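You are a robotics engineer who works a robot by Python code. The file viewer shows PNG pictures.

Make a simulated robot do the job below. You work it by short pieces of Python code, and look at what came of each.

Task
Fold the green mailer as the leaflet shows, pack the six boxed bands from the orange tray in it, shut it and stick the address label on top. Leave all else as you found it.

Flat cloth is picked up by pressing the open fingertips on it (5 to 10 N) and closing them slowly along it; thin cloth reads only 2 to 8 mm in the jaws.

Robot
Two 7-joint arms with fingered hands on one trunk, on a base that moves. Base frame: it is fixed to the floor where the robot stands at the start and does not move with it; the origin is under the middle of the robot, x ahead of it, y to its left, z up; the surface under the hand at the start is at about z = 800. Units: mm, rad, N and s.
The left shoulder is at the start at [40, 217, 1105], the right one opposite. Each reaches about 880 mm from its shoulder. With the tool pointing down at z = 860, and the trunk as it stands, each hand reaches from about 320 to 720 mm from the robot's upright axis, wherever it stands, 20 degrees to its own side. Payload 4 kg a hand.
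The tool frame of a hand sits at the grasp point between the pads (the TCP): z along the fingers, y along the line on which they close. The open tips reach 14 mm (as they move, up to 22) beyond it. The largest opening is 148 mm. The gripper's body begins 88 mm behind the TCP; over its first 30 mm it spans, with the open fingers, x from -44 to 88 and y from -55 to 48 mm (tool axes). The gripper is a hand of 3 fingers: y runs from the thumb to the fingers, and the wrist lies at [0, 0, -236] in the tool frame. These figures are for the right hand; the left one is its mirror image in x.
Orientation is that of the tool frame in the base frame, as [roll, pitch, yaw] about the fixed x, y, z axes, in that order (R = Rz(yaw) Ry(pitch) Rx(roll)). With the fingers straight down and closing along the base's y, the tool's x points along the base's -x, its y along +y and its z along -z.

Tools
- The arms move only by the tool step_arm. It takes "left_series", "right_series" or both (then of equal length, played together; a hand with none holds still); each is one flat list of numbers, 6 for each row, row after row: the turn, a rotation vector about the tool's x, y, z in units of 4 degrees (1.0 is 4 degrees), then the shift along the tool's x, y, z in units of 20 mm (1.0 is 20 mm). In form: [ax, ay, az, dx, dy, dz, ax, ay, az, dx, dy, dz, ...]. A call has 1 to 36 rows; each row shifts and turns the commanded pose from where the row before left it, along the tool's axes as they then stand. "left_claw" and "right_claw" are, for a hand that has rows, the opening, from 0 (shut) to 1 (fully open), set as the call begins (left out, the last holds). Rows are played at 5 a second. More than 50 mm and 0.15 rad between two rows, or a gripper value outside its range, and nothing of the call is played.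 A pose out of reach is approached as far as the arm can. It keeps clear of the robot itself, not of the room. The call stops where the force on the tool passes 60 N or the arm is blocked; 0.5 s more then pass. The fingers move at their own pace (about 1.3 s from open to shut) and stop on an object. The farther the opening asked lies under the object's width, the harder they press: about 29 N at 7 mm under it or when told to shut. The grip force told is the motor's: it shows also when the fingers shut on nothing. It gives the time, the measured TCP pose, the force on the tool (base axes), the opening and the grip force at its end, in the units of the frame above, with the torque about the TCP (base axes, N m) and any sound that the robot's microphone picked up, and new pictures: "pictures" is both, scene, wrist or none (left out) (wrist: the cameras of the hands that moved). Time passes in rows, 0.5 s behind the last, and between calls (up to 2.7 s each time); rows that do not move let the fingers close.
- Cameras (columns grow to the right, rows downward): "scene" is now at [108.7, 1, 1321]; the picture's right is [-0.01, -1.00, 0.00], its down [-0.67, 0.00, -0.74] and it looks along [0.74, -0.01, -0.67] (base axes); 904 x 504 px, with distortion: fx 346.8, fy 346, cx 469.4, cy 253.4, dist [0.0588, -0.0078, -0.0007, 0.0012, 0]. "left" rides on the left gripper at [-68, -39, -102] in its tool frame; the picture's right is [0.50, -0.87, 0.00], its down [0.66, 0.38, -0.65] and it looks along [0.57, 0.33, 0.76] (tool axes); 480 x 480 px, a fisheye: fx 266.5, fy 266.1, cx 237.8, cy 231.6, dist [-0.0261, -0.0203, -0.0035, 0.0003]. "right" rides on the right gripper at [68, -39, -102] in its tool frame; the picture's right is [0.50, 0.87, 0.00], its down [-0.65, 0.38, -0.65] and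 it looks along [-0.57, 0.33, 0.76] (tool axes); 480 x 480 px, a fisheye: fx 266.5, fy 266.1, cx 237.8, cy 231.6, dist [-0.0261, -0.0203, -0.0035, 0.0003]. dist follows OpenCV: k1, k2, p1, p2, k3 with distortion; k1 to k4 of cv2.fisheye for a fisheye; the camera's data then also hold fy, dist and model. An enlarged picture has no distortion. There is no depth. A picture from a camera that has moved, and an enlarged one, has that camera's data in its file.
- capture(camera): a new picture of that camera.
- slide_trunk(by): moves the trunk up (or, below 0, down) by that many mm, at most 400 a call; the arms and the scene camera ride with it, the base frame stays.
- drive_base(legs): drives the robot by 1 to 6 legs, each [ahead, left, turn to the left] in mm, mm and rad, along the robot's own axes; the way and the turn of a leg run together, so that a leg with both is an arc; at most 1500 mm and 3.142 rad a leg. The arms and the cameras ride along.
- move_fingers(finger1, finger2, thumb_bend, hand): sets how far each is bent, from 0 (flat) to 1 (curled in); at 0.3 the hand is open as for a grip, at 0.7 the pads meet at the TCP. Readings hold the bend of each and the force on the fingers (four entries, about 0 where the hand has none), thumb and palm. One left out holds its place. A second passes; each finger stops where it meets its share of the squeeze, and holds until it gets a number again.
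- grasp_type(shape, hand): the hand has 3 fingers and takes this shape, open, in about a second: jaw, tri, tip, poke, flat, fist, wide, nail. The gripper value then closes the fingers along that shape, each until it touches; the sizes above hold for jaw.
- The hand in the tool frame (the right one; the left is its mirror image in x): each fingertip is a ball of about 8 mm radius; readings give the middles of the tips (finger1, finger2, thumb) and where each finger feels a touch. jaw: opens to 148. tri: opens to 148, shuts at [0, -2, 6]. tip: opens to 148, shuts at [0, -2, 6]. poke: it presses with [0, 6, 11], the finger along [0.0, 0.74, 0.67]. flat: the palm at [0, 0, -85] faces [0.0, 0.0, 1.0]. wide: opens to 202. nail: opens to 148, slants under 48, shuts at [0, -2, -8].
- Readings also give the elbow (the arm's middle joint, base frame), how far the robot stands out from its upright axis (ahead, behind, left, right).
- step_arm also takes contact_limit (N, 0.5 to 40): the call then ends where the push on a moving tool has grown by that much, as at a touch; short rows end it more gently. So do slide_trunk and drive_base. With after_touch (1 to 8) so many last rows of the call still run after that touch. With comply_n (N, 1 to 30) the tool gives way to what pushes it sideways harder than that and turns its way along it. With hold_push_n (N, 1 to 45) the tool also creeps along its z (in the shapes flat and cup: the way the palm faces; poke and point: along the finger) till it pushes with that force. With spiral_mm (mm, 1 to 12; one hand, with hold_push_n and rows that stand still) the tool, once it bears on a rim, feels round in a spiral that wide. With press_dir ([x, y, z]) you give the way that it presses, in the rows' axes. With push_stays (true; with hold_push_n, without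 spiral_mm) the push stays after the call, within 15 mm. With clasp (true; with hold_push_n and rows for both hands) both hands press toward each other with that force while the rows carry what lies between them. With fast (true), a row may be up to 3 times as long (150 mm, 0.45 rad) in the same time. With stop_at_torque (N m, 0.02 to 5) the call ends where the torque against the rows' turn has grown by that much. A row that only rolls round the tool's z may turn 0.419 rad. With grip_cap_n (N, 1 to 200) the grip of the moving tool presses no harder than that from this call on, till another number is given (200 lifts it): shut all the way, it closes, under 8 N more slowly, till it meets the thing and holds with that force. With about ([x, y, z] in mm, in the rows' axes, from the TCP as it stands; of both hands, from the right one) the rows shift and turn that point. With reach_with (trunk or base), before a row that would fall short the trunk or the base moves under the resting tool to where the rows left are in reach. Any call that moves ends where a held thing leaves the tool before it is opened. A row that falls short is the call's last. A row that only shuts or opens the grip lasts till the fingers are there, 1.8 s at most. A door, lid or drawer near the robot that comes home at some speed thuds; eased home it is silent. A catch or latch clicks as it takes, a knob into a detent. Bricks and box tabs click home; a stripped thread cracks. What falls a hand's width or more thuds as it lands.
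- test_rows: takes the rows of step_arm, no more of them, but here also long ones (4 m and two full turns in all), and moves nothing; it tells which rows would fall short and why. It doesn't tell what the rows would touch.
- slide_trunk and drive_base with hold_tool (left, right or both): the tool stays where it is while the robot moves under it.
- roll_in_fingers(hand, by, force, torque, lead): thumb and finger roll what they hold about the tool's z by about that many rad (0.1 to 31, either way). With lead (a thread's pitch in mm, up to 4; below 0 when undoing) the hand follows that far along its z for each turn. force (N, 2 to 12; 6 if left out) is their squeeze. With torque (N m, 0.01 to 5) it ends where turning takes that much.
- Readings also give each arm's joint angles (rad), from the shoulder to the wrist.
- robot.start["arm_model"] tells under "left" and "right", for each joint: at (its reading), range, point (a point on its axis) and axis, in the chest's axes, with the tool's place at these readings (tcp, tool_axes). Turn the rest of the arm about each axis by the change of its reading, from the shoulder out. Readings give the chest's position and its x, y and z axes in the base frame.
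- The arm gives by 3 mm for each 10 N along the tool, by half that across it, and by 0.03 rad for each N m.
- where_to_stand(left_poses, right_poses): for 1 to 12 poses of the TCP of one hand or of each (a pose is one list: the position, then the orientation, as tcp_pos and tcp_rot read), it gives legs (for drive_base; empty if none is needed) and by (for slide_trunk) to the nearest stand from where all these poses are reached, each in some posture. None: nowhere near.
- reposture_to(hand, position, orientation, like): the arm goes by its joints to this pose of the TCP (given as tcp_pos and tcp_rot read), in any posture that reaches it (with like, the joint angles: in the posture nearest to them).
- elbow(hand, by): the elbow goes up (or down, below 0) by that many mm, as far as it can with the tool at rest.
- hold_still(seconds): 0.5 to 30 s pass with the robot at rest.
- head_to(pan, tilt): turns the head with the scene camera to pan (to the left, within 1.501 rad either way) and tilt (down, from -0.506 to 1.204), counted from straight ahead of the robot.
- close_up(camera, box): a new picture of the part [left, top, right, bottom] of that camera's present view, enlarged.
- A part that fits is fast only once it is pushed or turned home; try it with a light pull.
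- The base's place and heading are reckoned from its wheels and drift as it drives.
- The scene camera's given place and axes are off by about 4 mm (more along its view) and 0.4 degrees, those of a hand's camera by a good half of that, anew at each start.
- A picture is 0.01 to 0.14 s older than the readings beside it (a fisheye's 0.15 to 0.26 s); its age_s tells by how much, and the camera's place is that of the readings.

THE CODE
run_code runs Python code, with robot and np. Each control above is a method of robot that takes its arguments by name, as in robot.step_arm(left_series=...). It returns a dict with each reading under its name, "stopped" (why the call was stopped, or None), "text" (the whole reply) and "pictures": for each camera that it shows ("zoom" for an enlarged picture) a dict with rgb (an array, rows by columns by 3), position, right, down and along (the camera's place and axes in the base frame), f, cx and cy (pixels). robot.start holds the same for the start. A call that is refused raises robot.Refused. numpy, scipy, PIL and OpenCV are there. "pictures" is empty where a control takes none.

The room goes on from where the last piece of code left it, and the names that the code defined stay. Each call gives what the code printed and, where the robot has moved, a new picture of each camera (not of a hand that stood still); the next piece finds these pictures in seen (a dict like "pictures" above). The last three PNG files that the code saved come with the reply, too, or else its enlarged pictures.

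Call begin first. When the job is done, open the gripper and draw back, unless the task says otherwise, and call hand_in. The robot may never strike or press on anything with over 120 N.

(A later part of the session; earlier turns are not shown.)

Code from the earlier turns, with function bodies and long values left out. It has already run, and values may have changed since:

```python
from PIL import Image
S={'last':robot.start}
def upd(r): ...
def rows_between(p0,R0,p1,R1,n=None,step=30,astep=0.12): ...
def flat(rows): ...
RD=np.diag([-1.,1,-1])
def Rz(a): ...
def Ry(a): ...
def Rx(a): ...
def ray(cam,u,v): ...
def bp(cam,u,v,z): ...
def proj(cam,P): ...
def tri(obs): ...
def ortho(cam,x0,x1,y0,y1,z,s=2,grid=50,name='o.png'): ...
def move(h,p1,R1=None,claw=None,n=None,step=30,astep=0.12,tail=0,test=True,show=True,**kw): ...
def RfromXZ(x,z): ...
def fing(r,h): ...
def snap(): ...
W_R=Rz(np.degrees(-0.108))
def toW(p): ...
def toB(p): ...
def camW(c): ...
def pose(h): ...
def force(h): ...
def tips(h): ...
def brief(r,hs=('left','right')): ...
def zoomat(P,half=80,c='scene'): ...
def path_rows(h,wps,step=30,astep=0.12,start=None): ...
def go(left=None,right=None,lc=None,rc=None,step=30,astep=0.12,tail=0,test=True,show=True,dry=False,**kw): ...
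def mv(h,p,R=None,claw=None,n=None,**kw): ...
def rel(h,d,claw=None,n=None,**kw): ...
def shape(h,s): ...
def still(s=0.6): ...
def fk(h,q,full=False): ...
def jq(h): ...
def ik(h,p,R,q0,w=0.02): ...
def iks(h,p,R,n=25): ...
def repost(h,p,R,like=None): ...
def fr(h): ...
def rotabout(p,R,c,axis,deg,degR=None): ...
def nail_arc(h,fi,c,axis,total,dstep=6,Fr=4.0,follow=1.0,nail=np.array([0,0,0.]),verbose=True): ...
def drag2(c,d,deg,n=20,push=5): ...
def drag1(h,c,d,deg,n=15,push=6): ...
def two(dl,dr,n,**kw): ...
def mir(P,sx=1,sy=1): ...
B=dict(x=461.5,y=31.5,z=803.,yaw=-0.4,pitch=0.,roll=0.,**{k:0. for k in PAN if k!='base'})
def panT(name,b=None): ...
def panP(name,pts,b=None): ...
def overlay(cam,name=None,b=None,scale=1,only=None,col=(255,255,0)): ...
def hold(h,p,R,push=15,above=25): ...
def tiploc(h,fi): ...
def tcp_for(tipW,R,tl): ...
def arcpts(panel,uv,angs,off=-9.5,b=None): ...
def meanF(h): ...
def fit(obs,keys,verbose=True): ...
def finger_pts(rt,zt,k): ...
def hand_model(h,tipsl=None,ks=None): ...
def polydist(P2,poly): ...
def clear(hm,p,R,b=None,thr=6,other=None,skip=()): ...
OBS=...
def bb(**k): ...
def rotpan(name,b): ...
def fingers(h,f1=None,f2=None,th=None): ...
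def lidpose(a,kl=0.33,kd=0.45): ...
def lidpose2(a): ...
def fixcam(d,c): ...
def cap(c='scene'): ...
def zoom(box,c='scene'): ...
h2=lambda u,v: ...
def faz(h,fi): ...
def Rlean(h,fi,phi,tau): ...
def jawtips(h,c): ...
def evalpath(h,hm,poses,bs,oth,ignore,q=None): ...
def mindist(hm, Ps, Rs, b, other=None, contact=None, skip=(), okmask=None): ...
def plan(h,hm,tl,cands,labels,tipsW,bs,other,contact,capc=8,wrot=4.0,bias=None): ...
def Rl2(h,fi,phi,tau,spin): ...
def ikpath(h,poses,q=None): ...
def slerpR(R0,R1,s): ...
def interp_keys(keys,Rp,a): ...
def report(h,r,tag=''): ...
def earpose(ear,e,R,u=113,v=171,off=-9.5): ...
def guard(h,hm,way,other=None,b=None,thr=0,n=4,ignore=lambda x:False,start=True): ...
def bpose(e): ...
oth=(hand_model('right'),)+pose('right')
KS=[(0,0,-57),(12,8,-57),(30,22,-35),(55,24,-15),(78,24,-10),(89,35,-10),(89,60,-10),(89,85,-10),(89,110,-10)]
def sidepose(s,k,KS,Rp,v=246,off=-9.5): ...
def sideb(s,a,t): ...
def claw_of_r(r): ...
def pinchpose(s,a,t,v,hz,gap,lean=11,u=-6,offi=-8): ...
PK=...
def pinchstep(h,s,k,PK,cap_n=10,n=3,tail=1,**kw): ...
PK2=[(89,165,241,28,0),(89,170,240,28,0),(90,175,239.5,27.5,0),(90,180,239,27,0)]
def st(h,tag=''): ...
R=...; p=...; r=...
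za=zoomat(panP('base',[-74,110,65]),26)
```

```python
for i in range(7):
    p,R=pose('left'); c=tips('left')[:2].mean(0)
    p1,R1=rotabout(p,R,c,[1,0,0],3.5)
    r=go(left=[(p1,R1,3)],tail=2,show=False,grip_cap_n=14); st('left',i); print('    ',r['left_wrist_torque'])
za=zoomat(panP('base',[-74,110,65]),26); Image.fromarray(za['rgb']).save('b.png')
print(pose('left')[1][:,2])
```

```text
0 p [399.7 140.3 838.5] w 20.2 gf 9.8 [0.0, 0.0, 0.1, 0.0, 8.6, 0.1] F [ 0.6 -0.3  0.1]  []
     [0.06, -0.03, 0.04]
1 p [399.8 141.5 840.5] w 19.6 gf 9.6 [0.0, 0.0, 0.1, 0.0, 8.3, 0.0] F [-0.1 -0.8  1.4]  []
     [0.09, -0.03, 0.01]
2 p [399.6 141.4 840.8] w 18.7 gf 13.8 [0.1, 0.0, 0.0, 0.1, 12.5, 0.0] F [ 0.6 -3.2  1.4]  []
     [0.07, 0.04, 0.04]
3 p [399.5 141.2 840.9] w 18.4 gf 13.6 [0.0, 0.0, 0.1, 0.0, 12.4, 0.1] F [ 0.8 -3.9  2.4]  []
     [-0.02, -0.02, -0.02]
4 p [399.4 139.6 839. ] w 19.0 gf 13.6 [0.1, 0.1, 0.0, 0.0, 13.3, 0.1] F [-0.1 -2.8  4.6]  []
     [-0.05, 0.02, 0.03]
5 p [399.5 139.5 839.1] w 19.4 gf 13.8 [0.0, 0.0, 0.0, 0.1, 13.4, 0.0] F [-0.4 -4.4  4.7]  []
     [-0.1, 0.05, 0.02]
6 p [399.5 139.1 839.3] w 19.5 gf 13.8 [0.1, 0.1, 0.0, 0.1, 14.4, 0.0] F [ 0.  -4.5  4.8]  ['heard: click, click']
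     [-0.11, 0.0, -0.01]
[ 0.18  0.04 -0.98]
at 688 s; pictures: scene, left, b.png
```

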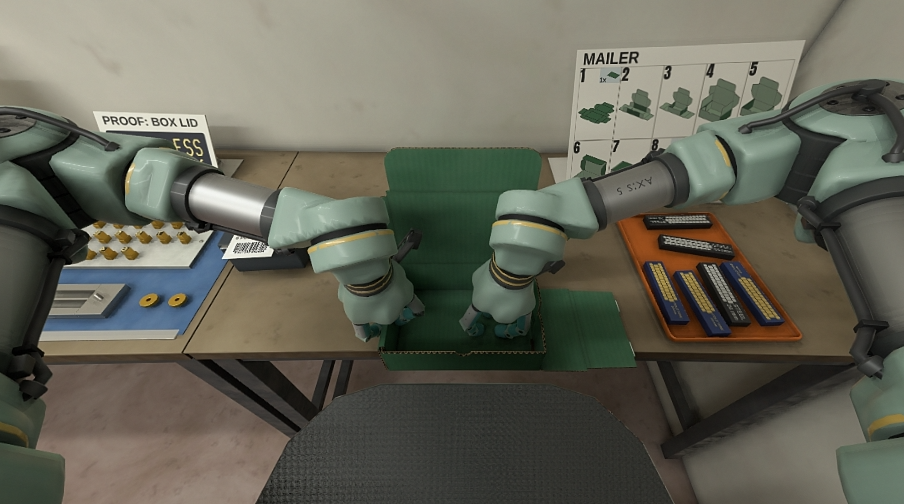

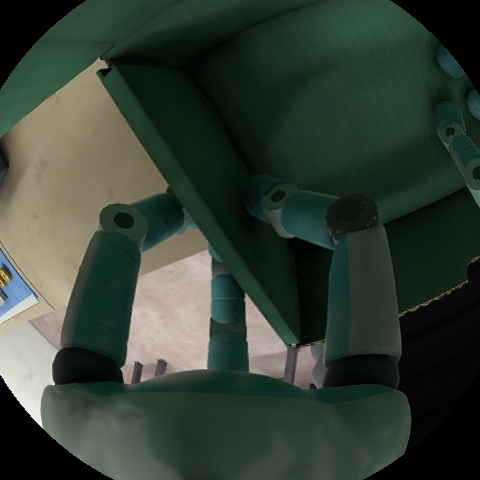

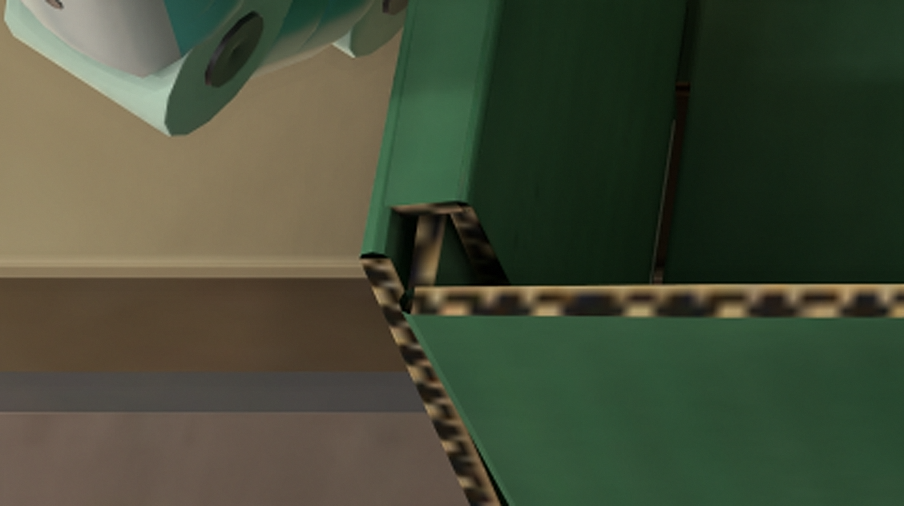

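```python
p,R=pose('left'); c=tips('left')[:2].mean(0); p1,R1=rotabout(p,R,c,[1,0,0],3)
r=go(left=[(p1+[0,-1,-1.5],R1,3)],tail=4,show=False); st('left')
r=upd(robot.step_arm(left_series=[0]*6*4,left_claw=0.32,grip_cap_n=200)); st('left','open')
p,R=pose('left'); go(left=[(p-R[:,2]*85,R,6),([410,270,950],Rz(30)@RD)],show=False); st('left')
B.update(outL=90,stL=88,inL=92)
zb=zoom([330,220,590,390]); Image.fromarray(zb['rgb']).save('a.png')
za=zoomat(panP('base',[-10,105,30]),50); Image.fromarray(za['rgb']).save('b.png')
```

```text
p [398.9 138.1 840.4] w 19.3 gf 14.2 [13.6, 0.0, 0.0, 0.0, 16.0, 0.0] F [-0.1 -4.   9.4]  []
open p [399.5 138.4 840.9] w 47.0 gf 0.0 [0.0, 0.1, 0.0, 0.1, 0.0, 0.0] F [ 0.1 -0.3  0.2]  []
 p [410.3 271.4 947.6] w 47.0 gf 0.1 [0.0, 0.0, 0.1, 0.1, 0.0, 0.0] F [ 0.1 -0.3  0.2]  ['heard: click, click']
at 695 s; pictures: scene, left, a.png, b.png
```

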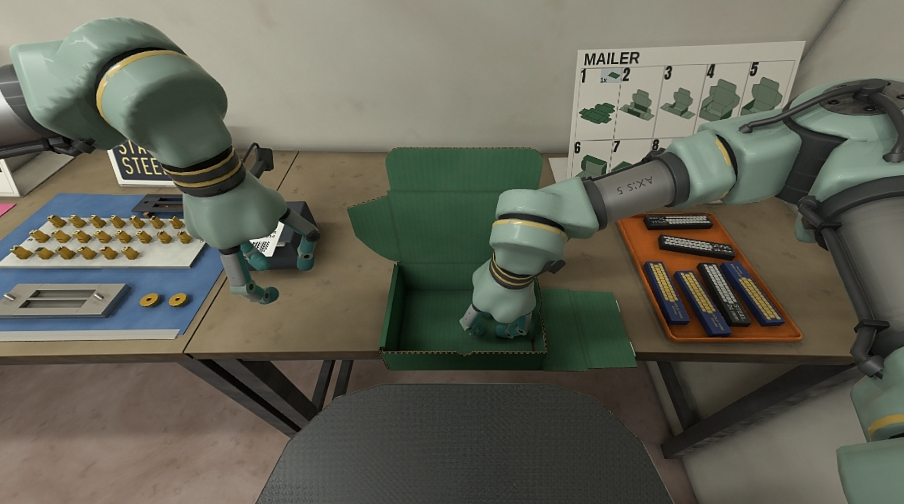

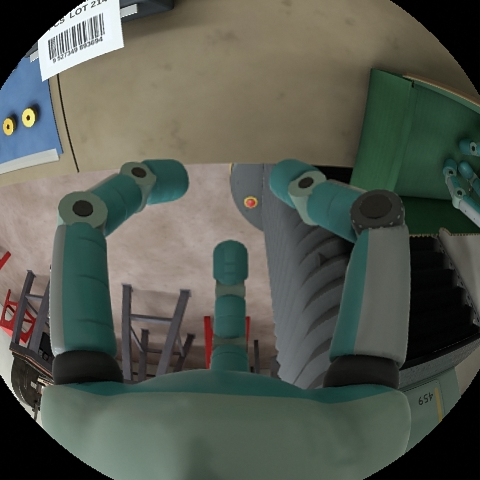

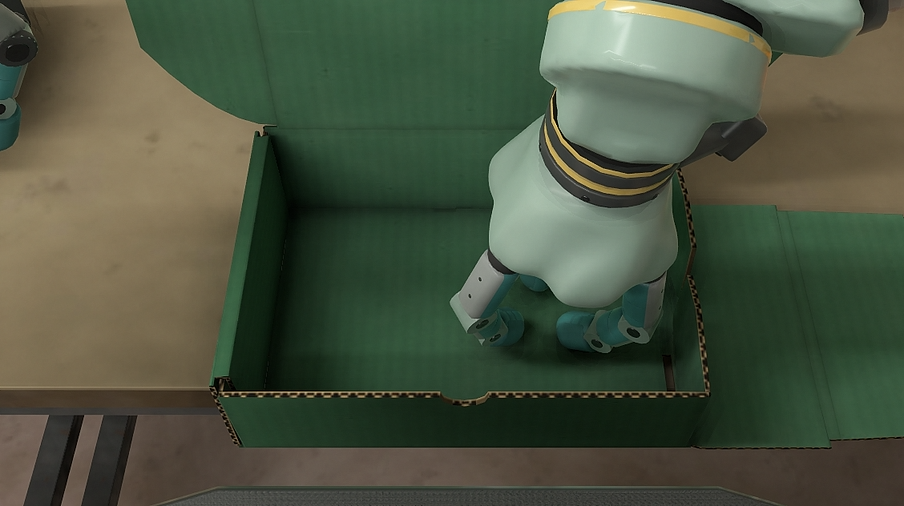

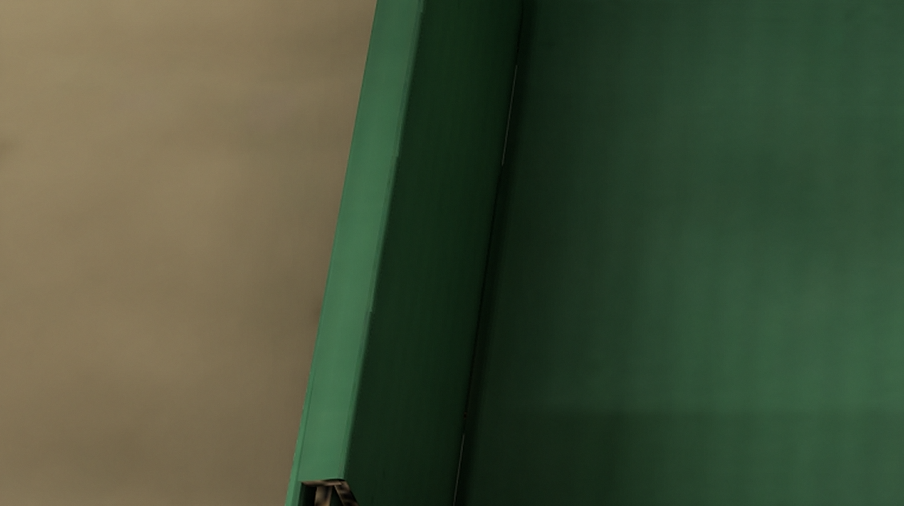

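```python
def bright(z,g=2.0,name='a.png'):
    im=(255*np.clip(z['rgb']/255.*g,0,1)**0.8).astype(np.uint8); Image.fromarray(im).save(name); return im
r=still(3); st('left')
za=zoomat(panP('base',[-74,110,65]),26); Image.fromarray(za['rgb']).save('b.png')
z=zoomat(panP('base',[39,108,0]),18); bright(z,3,'a.png')
z=zoomat(panP('base',[-35,108,5]),45,'right'); bright(z,3,'c.png')
```

```text
p [410.4 271.3 947.9] w 47.0 gf 0.0 [0.0, 0.0, 0.0, 0.0, 0.0, 0.1] F [-0.2  0.1  0. ]  []
at 698 s; pictures: scene, b.png, a.png, c.png
```

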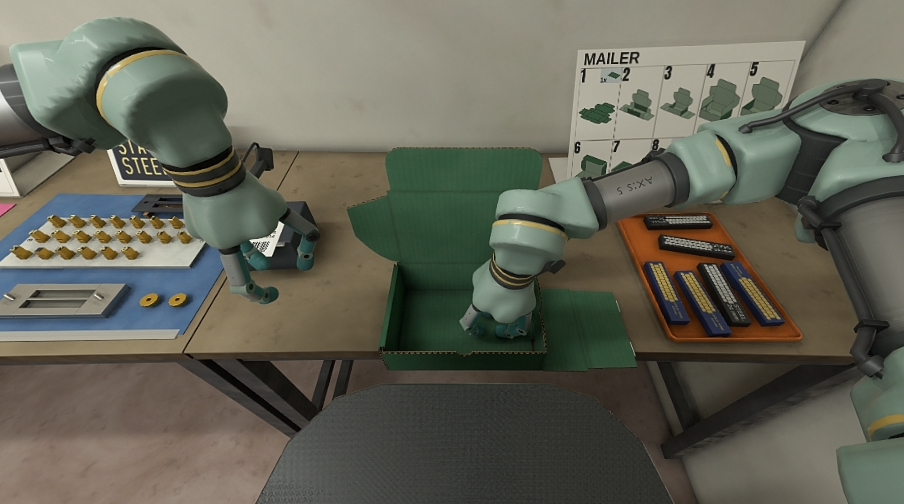

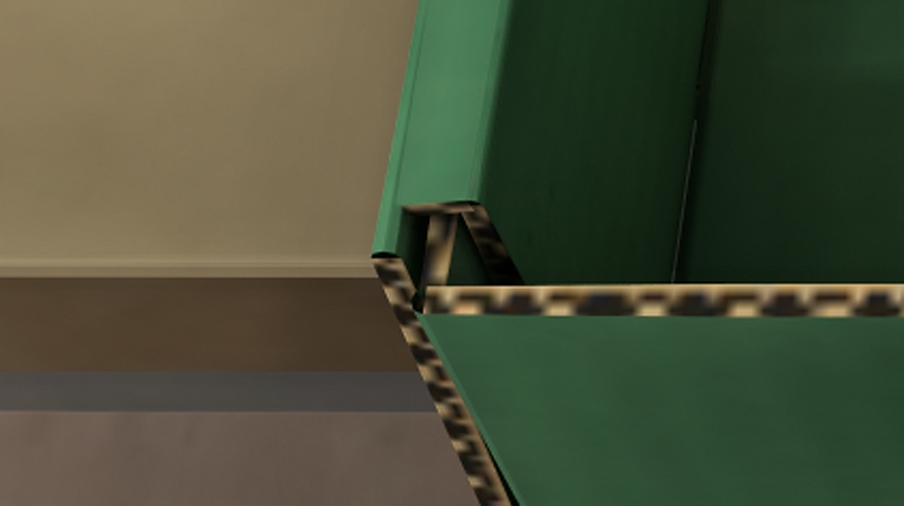

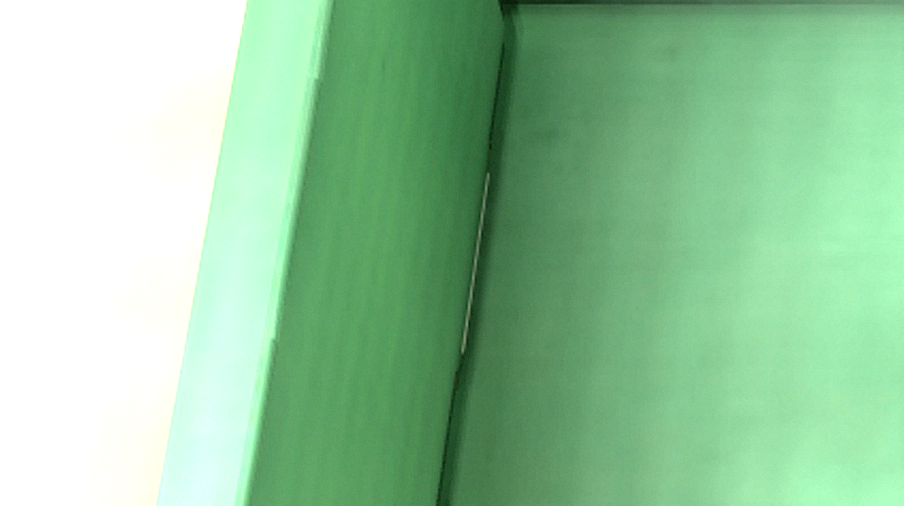

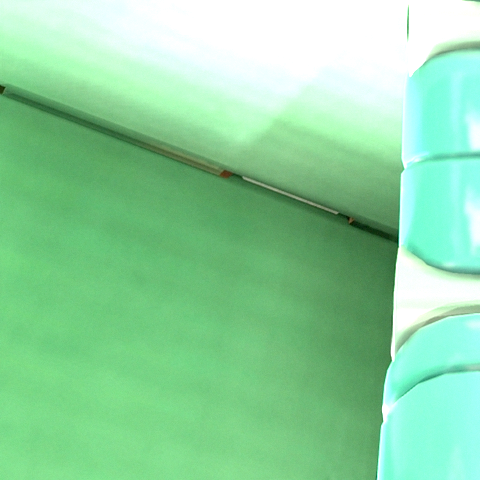

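```python
print(bp(za,403,207,875),bp(za,478,203,876.5),panP('base',[-72,110,73]))
RT=Ry(-11)@Rx(18)@RD
go(left=[([410,260,950],RT)],lc=1.0,tail=6,show=False); still(1); tl=tiploc('left',2); print(tl)
tp=panP('base',[0,111,73+9+12])
way=[(tcp_for(tp+[0,0,40],RT,tl),RT),(tcp_for(tp,RT,tl),RT,4)]; guard('left',hand_model('left'),way,oth,thr=-1)
go(left=way,tail=2); print(tips('left')[2])
z=zoomat(tips('left')[2],60,'left'); overlay(z,'a.png')
za=zoomat(tips('left')[2],45); overlay(za,'b.png')
```

```text
[334.52 136.07 875.  ] [334.16 129.38 876.5 ] [335.5 132.  875.8]
[ -0.6 -82.6   6. ]
t 703.4 stopped: None
  L p [400.6 209.7 926.8] z [ 0.18  0.31 -0.93] y [-0.06  0.95  0.31] F [0.7 0.3 0.5] w 148.3 gf 0.0 ff [0.1, 0.1, 0.0, 0.0, 0.1, 0.1]
   >> right_touch: [[16.2, 7.7, 15.2], -, -]
[406.66 133.54 895.55]
at 703 s; pictures: scene, left, a.png, b.png
```

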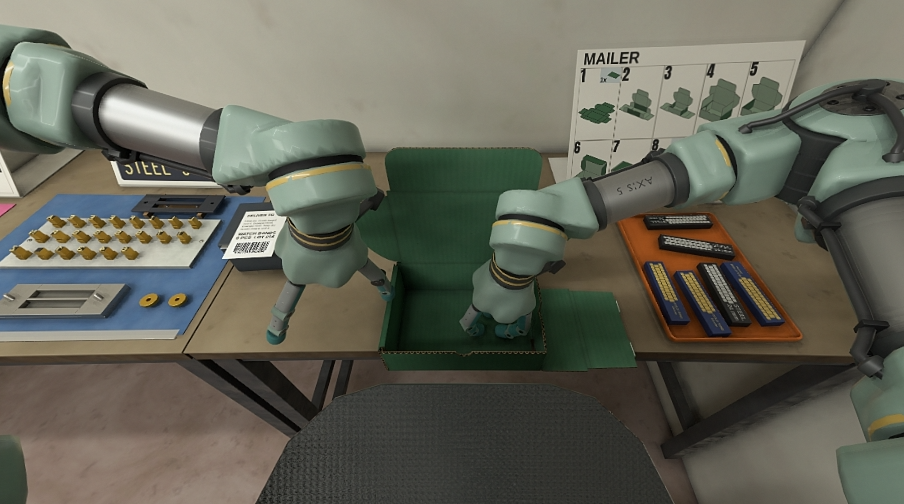

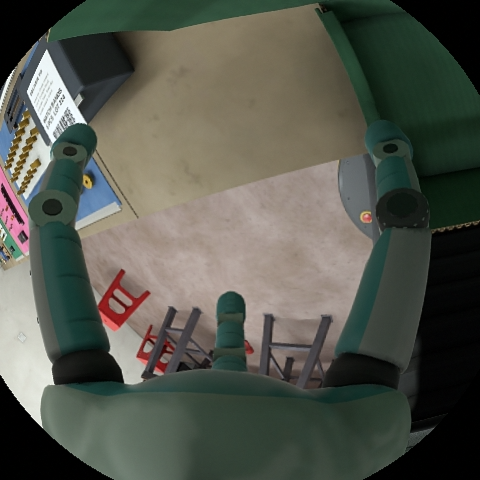

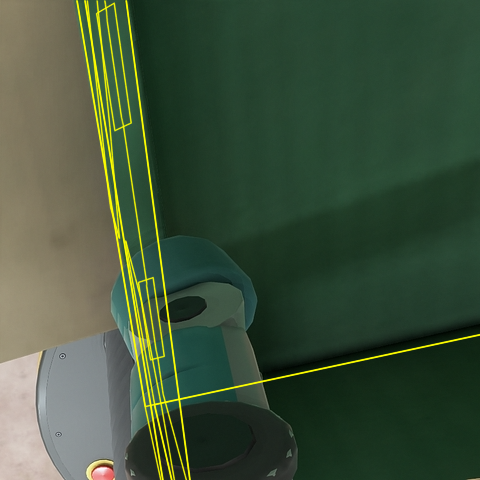

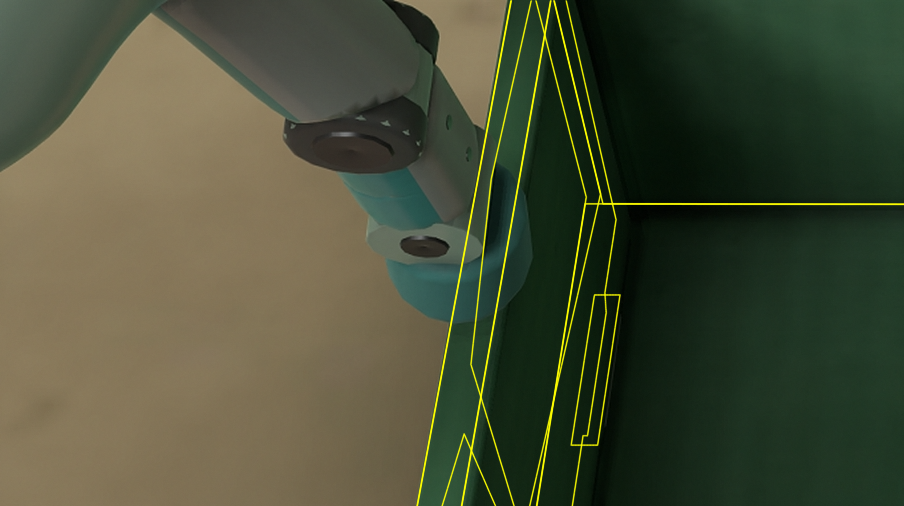

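```python
r=rel('left',[0,-2,-8],n=3,show=False); print(tips('left')[2])
r=rel('left',[0,0,-16],n=16,contact_limit=12,show=False); st('left'); print(tips('left')[2],r.get('left_touch'))
r=still(2); st('left'); print(tips('left')[2])
za=zoomat(panP('base',[-74,110,65]),26); Image.fromarray(za['rgb']).save('b.png')
```

```text
[407.   132.5  887.61]
 p [403.2 206.7 908.7] w 146.1 gf 0.0 [0.0, 0.1, 0.0, 0.0, 11.5, 0.0] F [ 0.3  0.4 -0.3]  []
[409.62 129.77 880.1 ] [None, None, [1.2, -84.5, 10.2]]
 p [403.1 207.1 908.6] w 146.9 gf 0.1 [0.0, 0.0, 0.0, 0.1, 11.7, 0.0] F [ 0.   1.3 12.5]  []
[409.42 129.96 880.54]
at 710 s; pictures: scene, left, b.png
```

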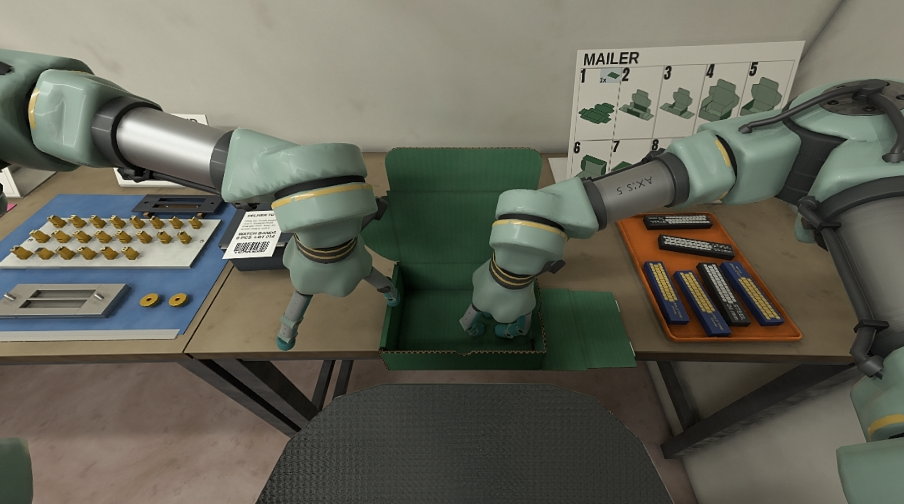

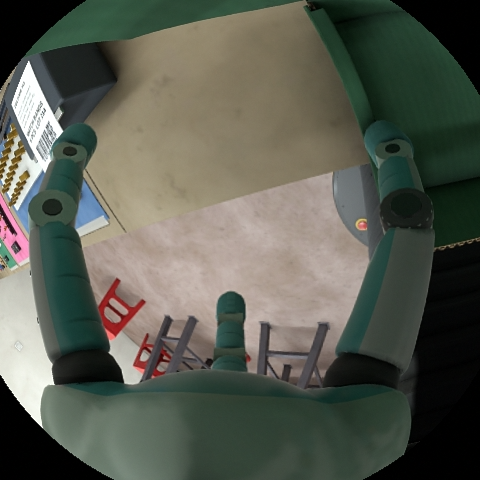

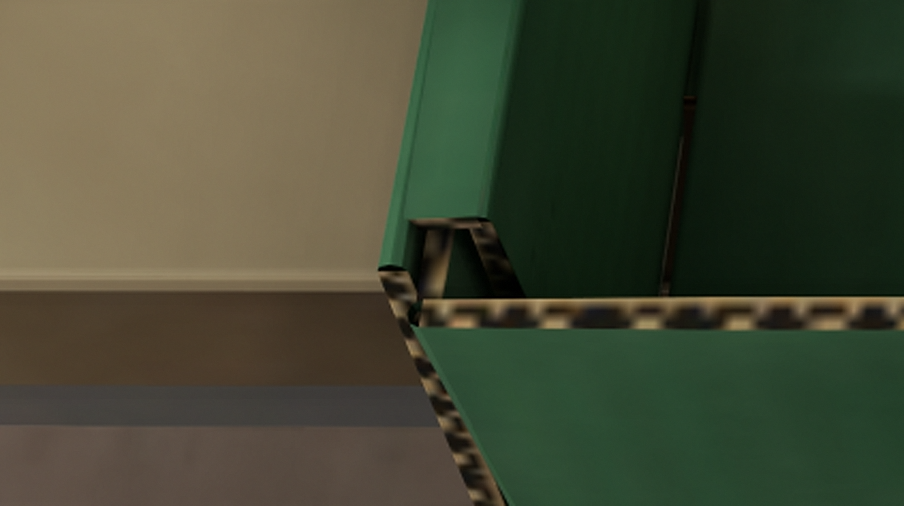

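```python
r=still(20); st('left')
r=rel('left',[0,2,20],n=10,show=False); st('left')
r=still(3); st('left')
za=zoomat(panP('base',[-74,110,65]),26); Image.fromarray(za['rgb']).save('b.png')
z=zoomat(panP('base',[-35,108,5]),45,'right'); bright(z,3,'c.png')
```

```text
p [403.1 206.5 909. ] w 147.9 gf 0.0 [0.0, 0.0, 0.0, 0.1, 12.7, 0.0] F [-0.1  0.6 11.9]  []
 p [401.4 210.4 924.7] w 147.9 gf 0.1 [0.0, 0.0, 0.0, 0.1, 0.0, 0.1] F [-0.1  0.6 11.9]  []
 p [401.3 210.4 924.7] w 147.9 gf 0.1 [0.0, 0.0, 0.0, 0.1, 0.1, 0.1] F [-0.1  0.1  0. ]  []
at 735 s; pictures: scene, left, b.png, c.png
```

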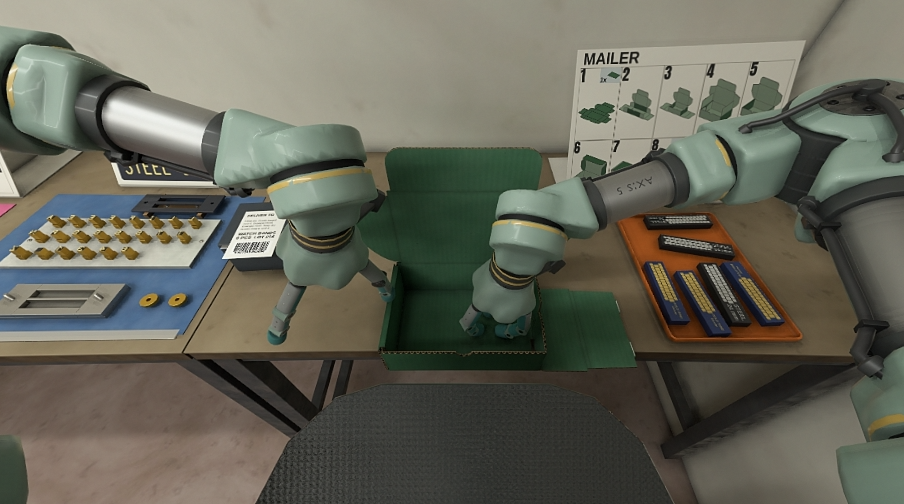

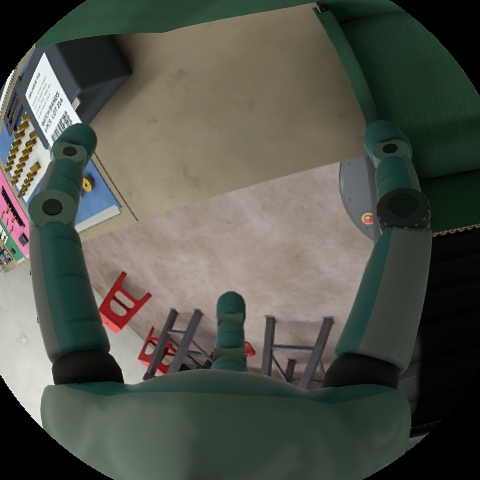

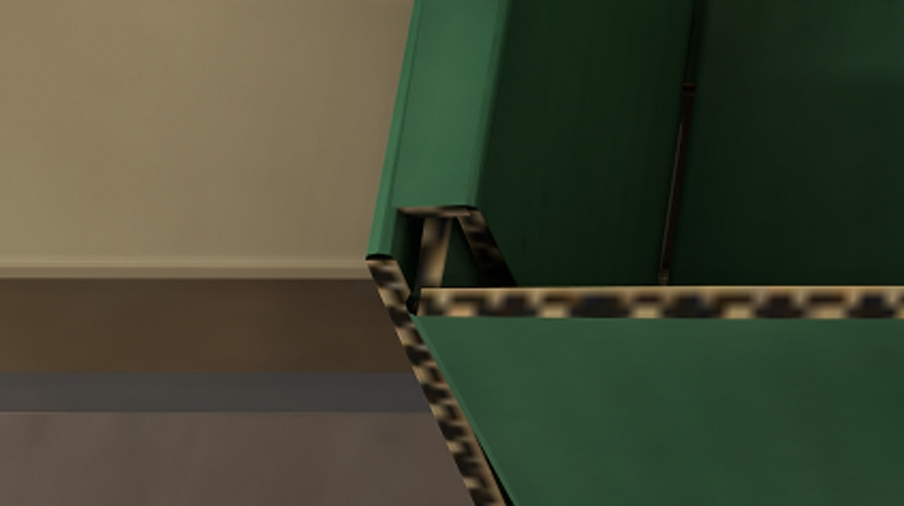

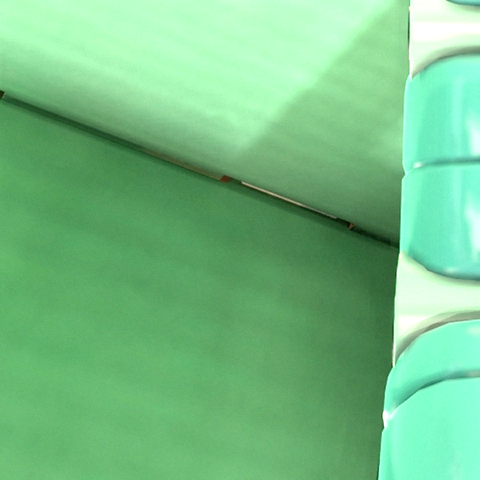

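```python
def meanF(h):
    r=S['last']; return W_R.T@np.array(r[h+'_mean force'] if (h+'_mean force') in r['text'] else r[h+'_ft_force'])
B.update(stL=88,inL=92,front=86,y=21.5)
pr,Rr=pose('right')
way=[(pr+[-5,0,100],Rr),(np.array([390,-170,945.]),Rr),(np.array([400,-250,940.]),Rz(10)@RD)]; guard('right',hand_model('right'),way[1:],start=False)
go(right=way,show=False); shape('right','poke')
RLh=Ry(-4)@Rx(-8)@Rz(90)@RD
go(left=[([390,240,960],Rz(40)@RD)],lc=0.15,tail=8,show=False); still(1.5)
way=[(np.array([395,200,945.]),RLh),(panP('base',[-5,42,120]),RLh),(panP('base',[-3,42,40]),RLh)]; guard('left',hand_model('left'),way)
go(left=way,show=False); hold('left',panP('base',[-3,42,16]),RLh,14,12)
oth=(hand_model('left'),)+pose('left'); hmP=hand_model('right',[[17,10,-33],[-17,10,-33],[0,0,6]],[1.05,1.05,.45]); fing(S['last'],'right')
zb=zoom([330,220,650,390]); overlay(zb,'b.png')
```

```text
t 754.9 stopped: None
  L p [403.6  63.6 819.6] z [ 0.07 -0.14 -0.99] y [-1.    0.   -0.07] F [-0.6  1.8 15.1] w 21.7 gf 0.2 ff [14.3, 0.0, 0.0, 0.0, 0.0, 0.0]
   >> left_touch: [[-14.8, 6.8, 14.9], -, -]
poke bend [0.78, 0.78, 0.9] tips [[15.9, 9.6, -32.4], [-15.8, 10.0, -32.2], [0.0, 0.6, 7.1]] w 0.0
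at 755 s; pictures: scene, right, left, b.png
```

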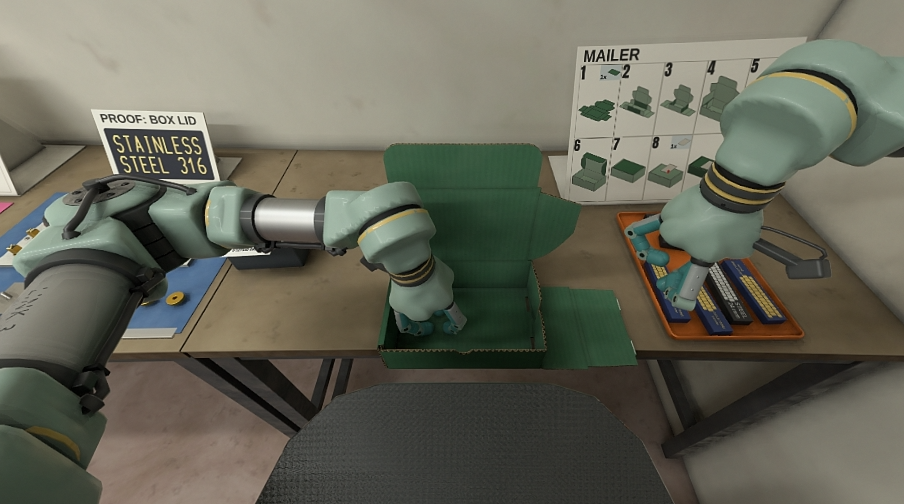

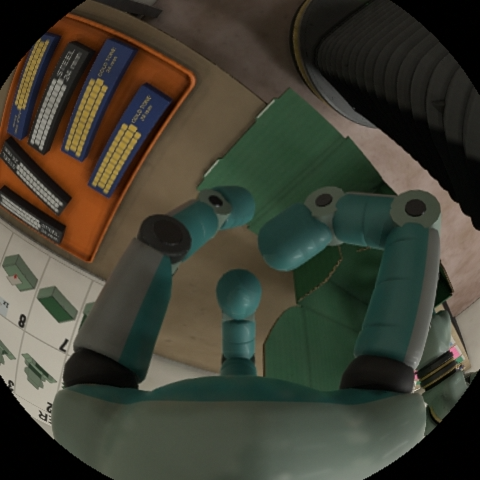

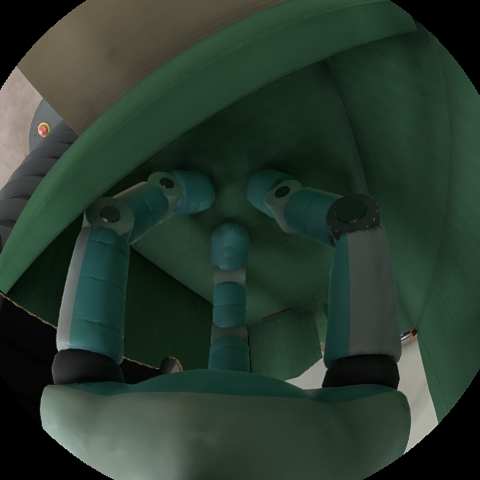

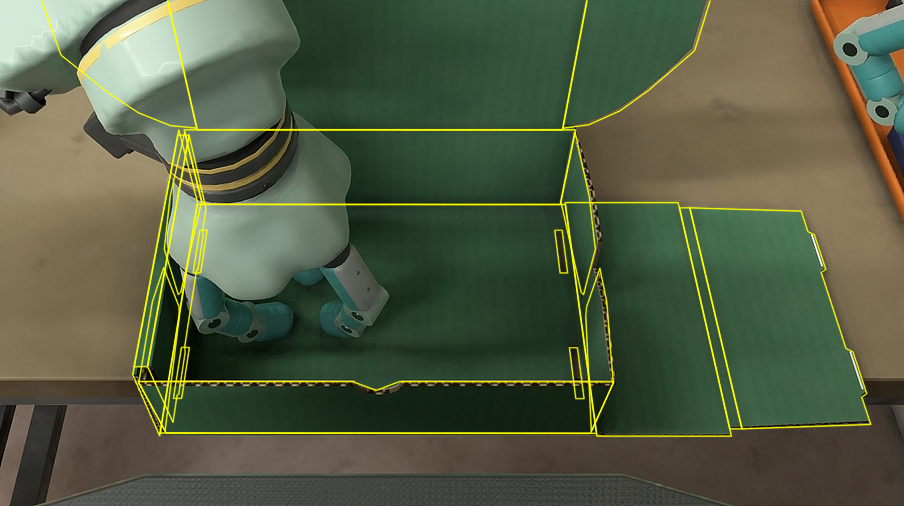

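```python
import inspect
print(B)
print(pose('left')); print(pose('right'))
print(KS); print(PK); print(PK2)
c=cap('scene')
overlay(c,'ov.png',B,2)
```

```text
{'x': 407.5, 'y': 21.5, 'z': 802.8, 'yaw': 0, 'pitch': 0, 'roll': 0, 'front': 86, 'back': 89, 'lid': 0, 'tuck': 0.0, 'feL': 89, 'beL': 87, 'dustL': 3, 'outL': 90, 'stL': 88, 'inL': 92, 'feR': 86, 'beR': 86, 'dustR': 0, 'outR': 0.0, 'stR': 0.0, 'inR': 0.0}
(array([403.6 ,  63.57, 819.6 ]), array([[-0.01, -1.  ,  0.07],
       [-0.99,  0.  , -0.14],
       [ 0.14, -0.07, -0.99]]))
(array([ 400.42, -251.3 ,  932.4 ]), array([[-0.99, -0.17, -0.  ],
       [-0.17,  0.99,  0.01],
       [ 0.  ,  0.01, -1.  ]]))
[(0, 0, -57), (12, 8, -57), (30, 22, -35), (55, 24, -15), (78, 24, -10), (89, 35, -10), (89, 60, -10), (89, 85, -10), (89, 110, -10)]
[(70, 78, 250, 62, 42), (82, 85, 248, 58, 16), (89, 92, 246, 55, 2), (89, 107, 245, 50, 1), (89, 122, 244, 44, 1), (89, 137, 243, 37, 1), (89, 152, 242, 31, 0.5), (89, 165, 241, 27, 0), (90, 180, 240, 25, 0)]
[(89, 165, 241, 28, 0), (89, 170, 240, 28, 0), (90, 175, 239.5, 27.5, 0), (90, 180, 239, 27, 0)]
at 755 s; pictures: ov.png
```

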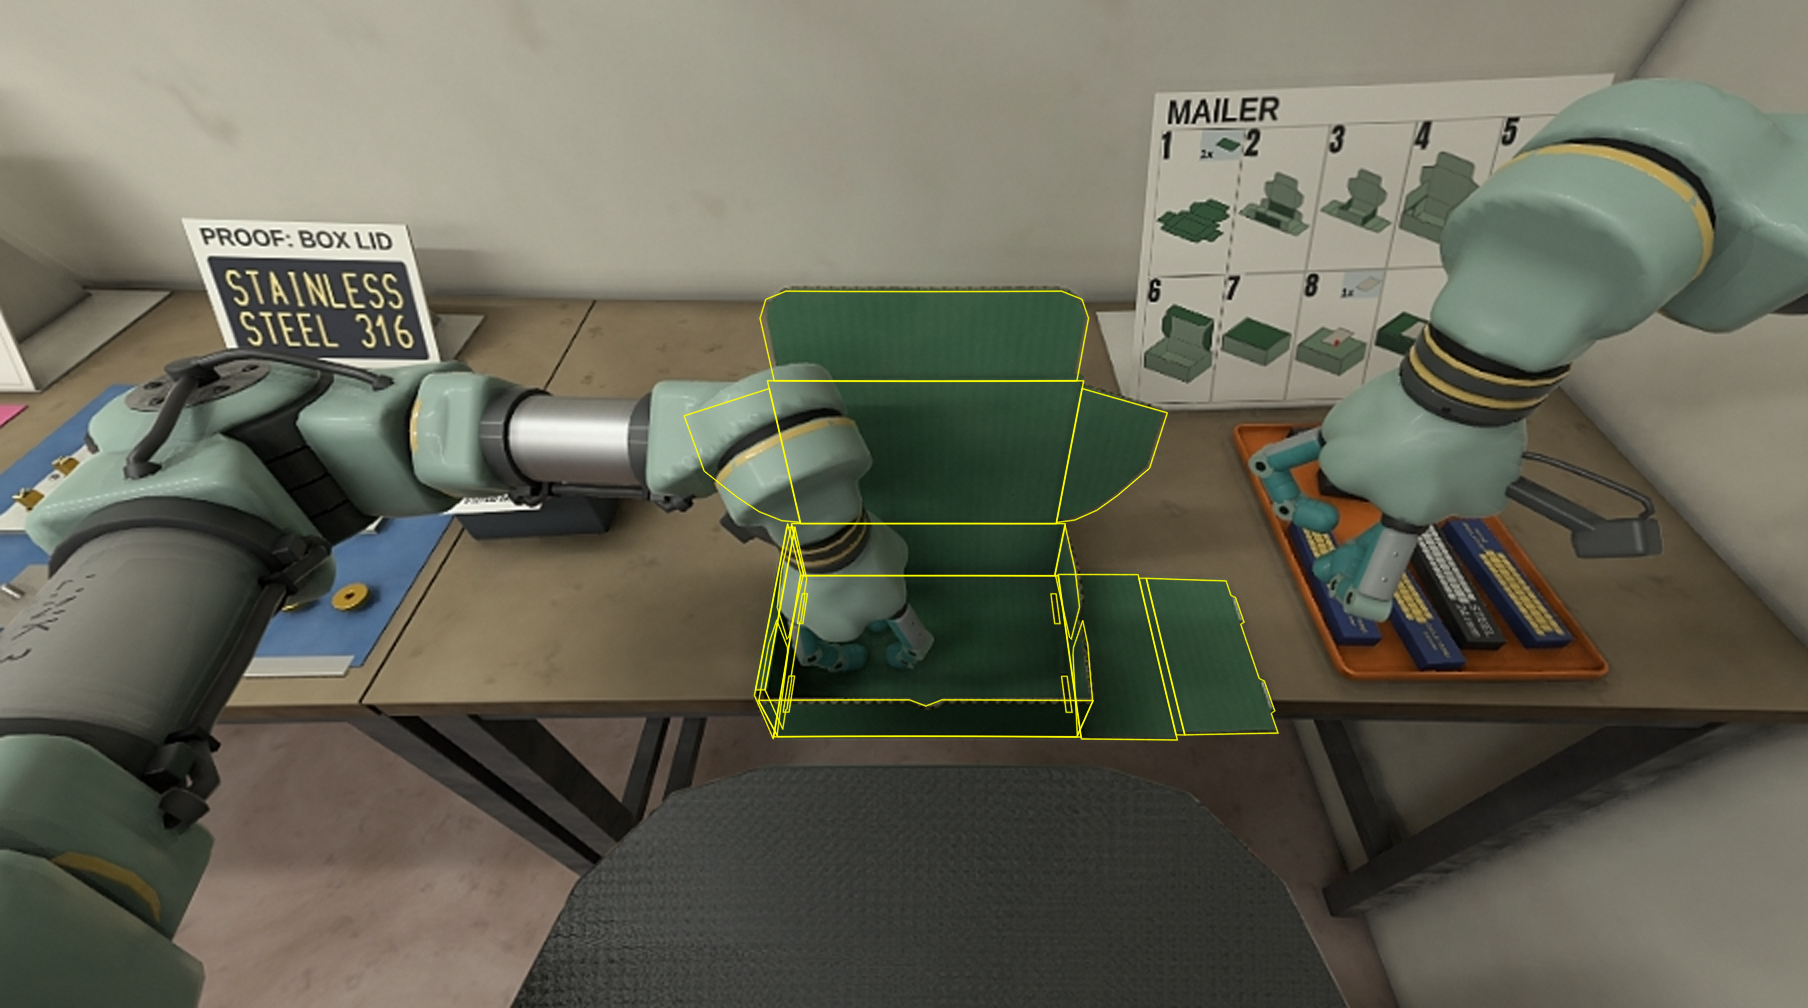

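```python
print(OBS)
RpR=[Rl2('right',2,-l[0],l[1],-l[2]) for l in [(100,45,-12),(95,47,-12),(85,50,-12),(85,50,-12),(85,42,-12),(85,32,-12),(85,30,-12),(85,27,-12),(85,15,-12)]]
for k in np.arange(0,8.1,1):
    p,R=sidepose('R',k,KS,RpR)
    i=int(k); a,t,u=KS[i]
    print(k,p.round(0),(p+R@np.array([0,0,-236])).round(0),clear(hmP,p,R,sideb('R',a,t),thr=6,other=oth)[:5])
p,R=sidepose('R',0,KS,RpR)
way=[(p+[-4,-45,70],R),(p+[-4,-40,-5],R),(p+[-3,0,-5],R)]
for w in way: print(clear(hmP,w[0],w[1],B,thr=10,other=oth)[:5])
go(right=way,dry=True)
```

```text
{'disp': (array([575., 387., 836.]), array([[ 1.  , -0.07,  0.  ],
       [ 0.07,  1.  ,  0.  ],
       [ 0.  ,  0.  ,  1.  ]]), array([78., 62., 38.])), 'leaf': (array([ 800., -420.,  935.]), array([[ 0.87,  0.  ,  0.5 ],
       [ 0.  ,  1.  ,  0.  ],
       [-0.5 ,  0.  ,  0.87]]), array([ 30., 215., 160.])), 'tray': (array([ 535., -407.,  815.]), array([[1., 0., 0.],
       [0., 1., 0.],
       [0., 0., 1.]]), array([150., 108.,  18.]))}
0.0 [ 350. -229.  798.] [ 321. -393.  964.] [('inR', 'f2m', -1), ('inR', 'f2d', -1), ('table', 'f2m', 5)]
1.0 [ 350. -227.  832.] [ 335. -399.  993.] [('inR', 'f2d', -1)]
2.0 [ 373. -205.  882.] [ 389. -385. 1034.] [('inR', 'f2d', -1), ('inR', 'f0m', 2), ('inR', 'f1m', 5)]
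3.0 [ 393. -162.  920.] [ 409. -342. 1072.] [('inR', 'f2d', -1)]
4.0 [ 398. -112.  936.] [ 412. -269. 1112.] [('inR', 'f2d', -1)]
5.0 [398. -76. 934.] [ 409. -200. 1134.] [('inR', 'f2d', -1)]
6.0 [398. -56. 920.] [ 408. -173. 1124.] [('inR', 'f2d', -1)]
7.0 [398. -43. 899.] [ 407. -150. 1109.] [('inR', 'f2d', -1), ('inR', 'f2m', 5)]
8.0 [398. -39. 875.] [ 403. -100. 1103.] [('inR', 'f2d', -1), ('inR', 'f2m', 1)]
[]
[('tray', 'f1m', 8), ('table', 'f2m', 9), ('tray', 'f1p', 9)]
[('inR', 'f2m', 4), ('inR', 'f2d', 4), ('table', 'f2m', 8), ('table', 'f2d', 9), ('table', 'f2p', 10)]
every row is in reach
right fingertips at the last pose, as now bent (base frame): [[396.0, -304.0, 819.0], [427.0, -307.0, 825.0], [419.0, -287.0, 789.0]]
at 755 s; pictures: scene
```

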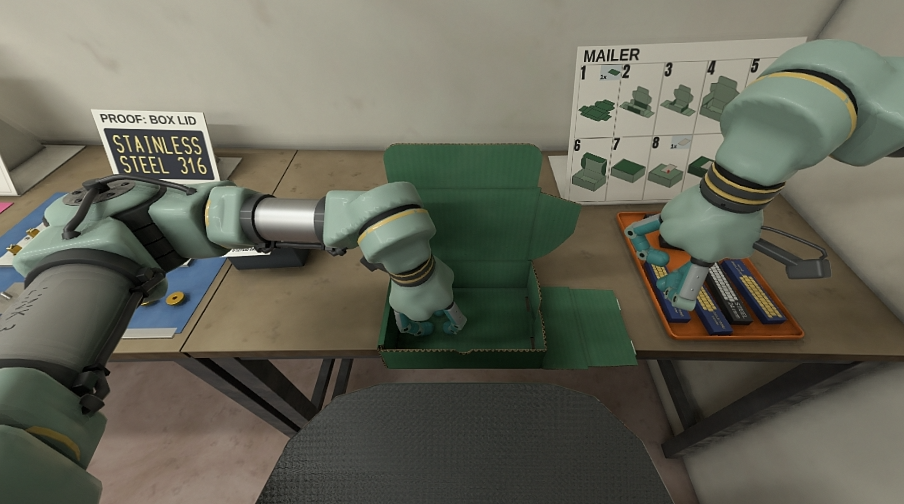

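```python
guard('right',hmP,way[:2],other=oth,thr=2)
r=go(right=way[:1],step=25,tail=1)
print([l for l in r['text'].split('\n') if 'stands out' in l or 'elbow' in l])
r=go(right=way[1:2],step=15,tail=1,contact_limit=4)
print([l for l in r['text'].split('\n') if 'stands out' in l or 'elbow' in l])
print(tips('right'))
```

```text
t 757.1 stopped: None
  R p [ 344.8 -274.6  868.6] z [ 0.12  0.7  -0.71] y [-0.09  0.72  0.69] F [ 1.4  0.4 -0.8] w 0.0 gf 0.2 ff [0.0, 0.1, 0.0, 0.0, 0.0, 0.0]
   >> left_touch: [[-16.0, 6.9, 15.2], -, -]
['left_elbow: [526.3, 305.8, 1037.6]', 'right_elbow: [114.3, -597.0, 1097.9]', 'stands out: [446.0, 276.0, 418.0, 652.0]']
t 760.7 stopped: None
  R p [ 344.5 -267.5  793.4] z [ 0.12  0.7  -0.71] y [-0.09  0.72  0.69] F [-0.2 -0.3 -0.5] w 0.0 gf 0.0 ff [0.0, 0.1, 0.1, 0.0, 0.1, 0.1]
   >> left_touch: [[-16.6, 7.7, 15.1], -, -]
['left_elbow: [525.2, 305.2, 1039.4]', 'right_elbow: [145.8, -599.7, 1089.3]', 'stands out: [447.0, 276.0, 417.0, 649.0]']
[[ 324.08 -282.8   820.65]
 [ 355.42 -283.08  825.43]
 [ 345.35 -262.15  788.78]]
at 761 s; pictures: scene, right
```

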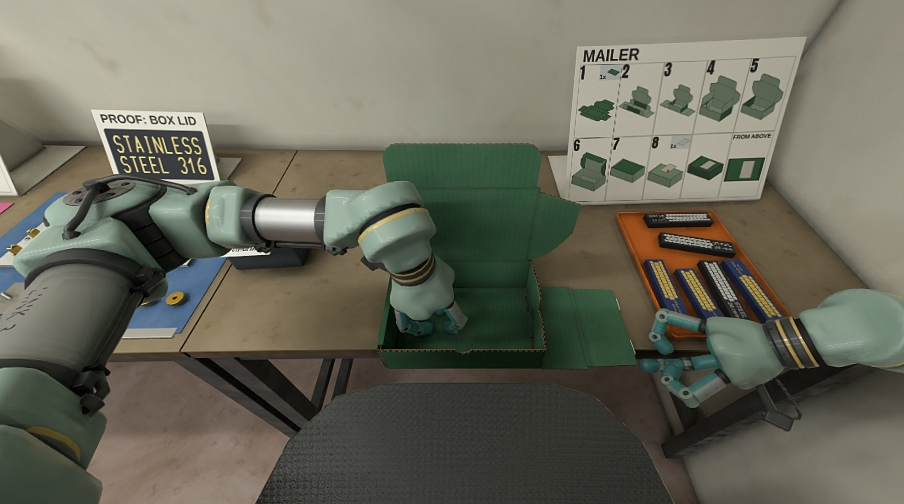

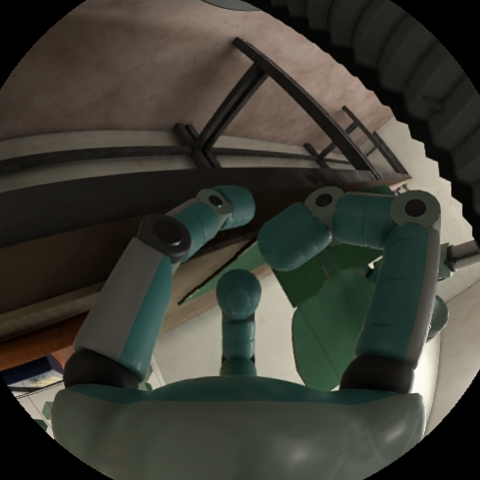

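```python
r=go(right=way[2:3],step=10,tail=0,contact_limit=5)
st('right')
wp=[(*sidepose('R',k,KS,RpR),2) for k in np.arange(0.0,1.01,0.25)]
r=go(right=wp,tail=0,show=False); st('right','k1')
wp=[(*sidepose('R',k,KS,RpR),2) for k in np.arange(1.25,3.01,0.25)]
r=go(right=wp,tail=1); st('right','k3')
print([l for l in r['text'].split('\n') if 'stands out' in l or 'elbow' in l])
c=cap('scene'); overlay(c,'ov.png',sideb('R',55,24),2)
```

```text
t 762.9 stopped: None
  R p [ 348.7 -229.   790.2] z [ 0.12  0.69 -0.71] y [-0.08  0.72  0.69] F [ 1.   0.2 -0.1] w 0.0 gf 0.1 ff [0.1, 0.0, 0.0, 0.0, 0.1, 0.0]
   >> left_touch: [[-15.8, 6.9, 15.7], -, -]
 p [ 348.7 -229.   790.2] w 0.0 gf 0.1 [0.1, 0.0, 0.0, 0.0, 0.1, 0.0] F [ 1.   0.2 -0.1]  []
k1 p [ 350.  -226.6  833. ] w 0.0 gf 0.1 [0.0, 0.1, 0.0, 0.1, 0.8, 0.0] F [-0.8  0.4 -1.1]  []
t 769.2 stopped: None
  R p [ 392.1 -162.6  920.2] z [-0.07  0.76 -0.64] y [-0.26  0.61  0.75] F [-1.7 -1.  -0.7] w 0.0 gf 0.1 ff [0.1, 0.1, 0.0, 0.0, 0.8, 0.0]
   >> left_touch: [[-16.7, 6.7, 15.4], -, -]
   >> right_touch: [-, -, [-2.1, 5.2, 10.3]]
k3 p [ 392.1 -162.6  920.2] w 0.0 gf 0.1 [0.1, 0.1, 0.0, 0.0, 0.8, 0.0] F [-1.7 -1.  -0.7]  []
['left_elbow: [521.6, 304.8, 1041.3]', 'right_elbow: [251.5, -581.5, 1116.2]', 'stands out: [446.0, 276.0, 418.0, 624.0]']
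at 769 s; pictures: scene, right, ov.png
```

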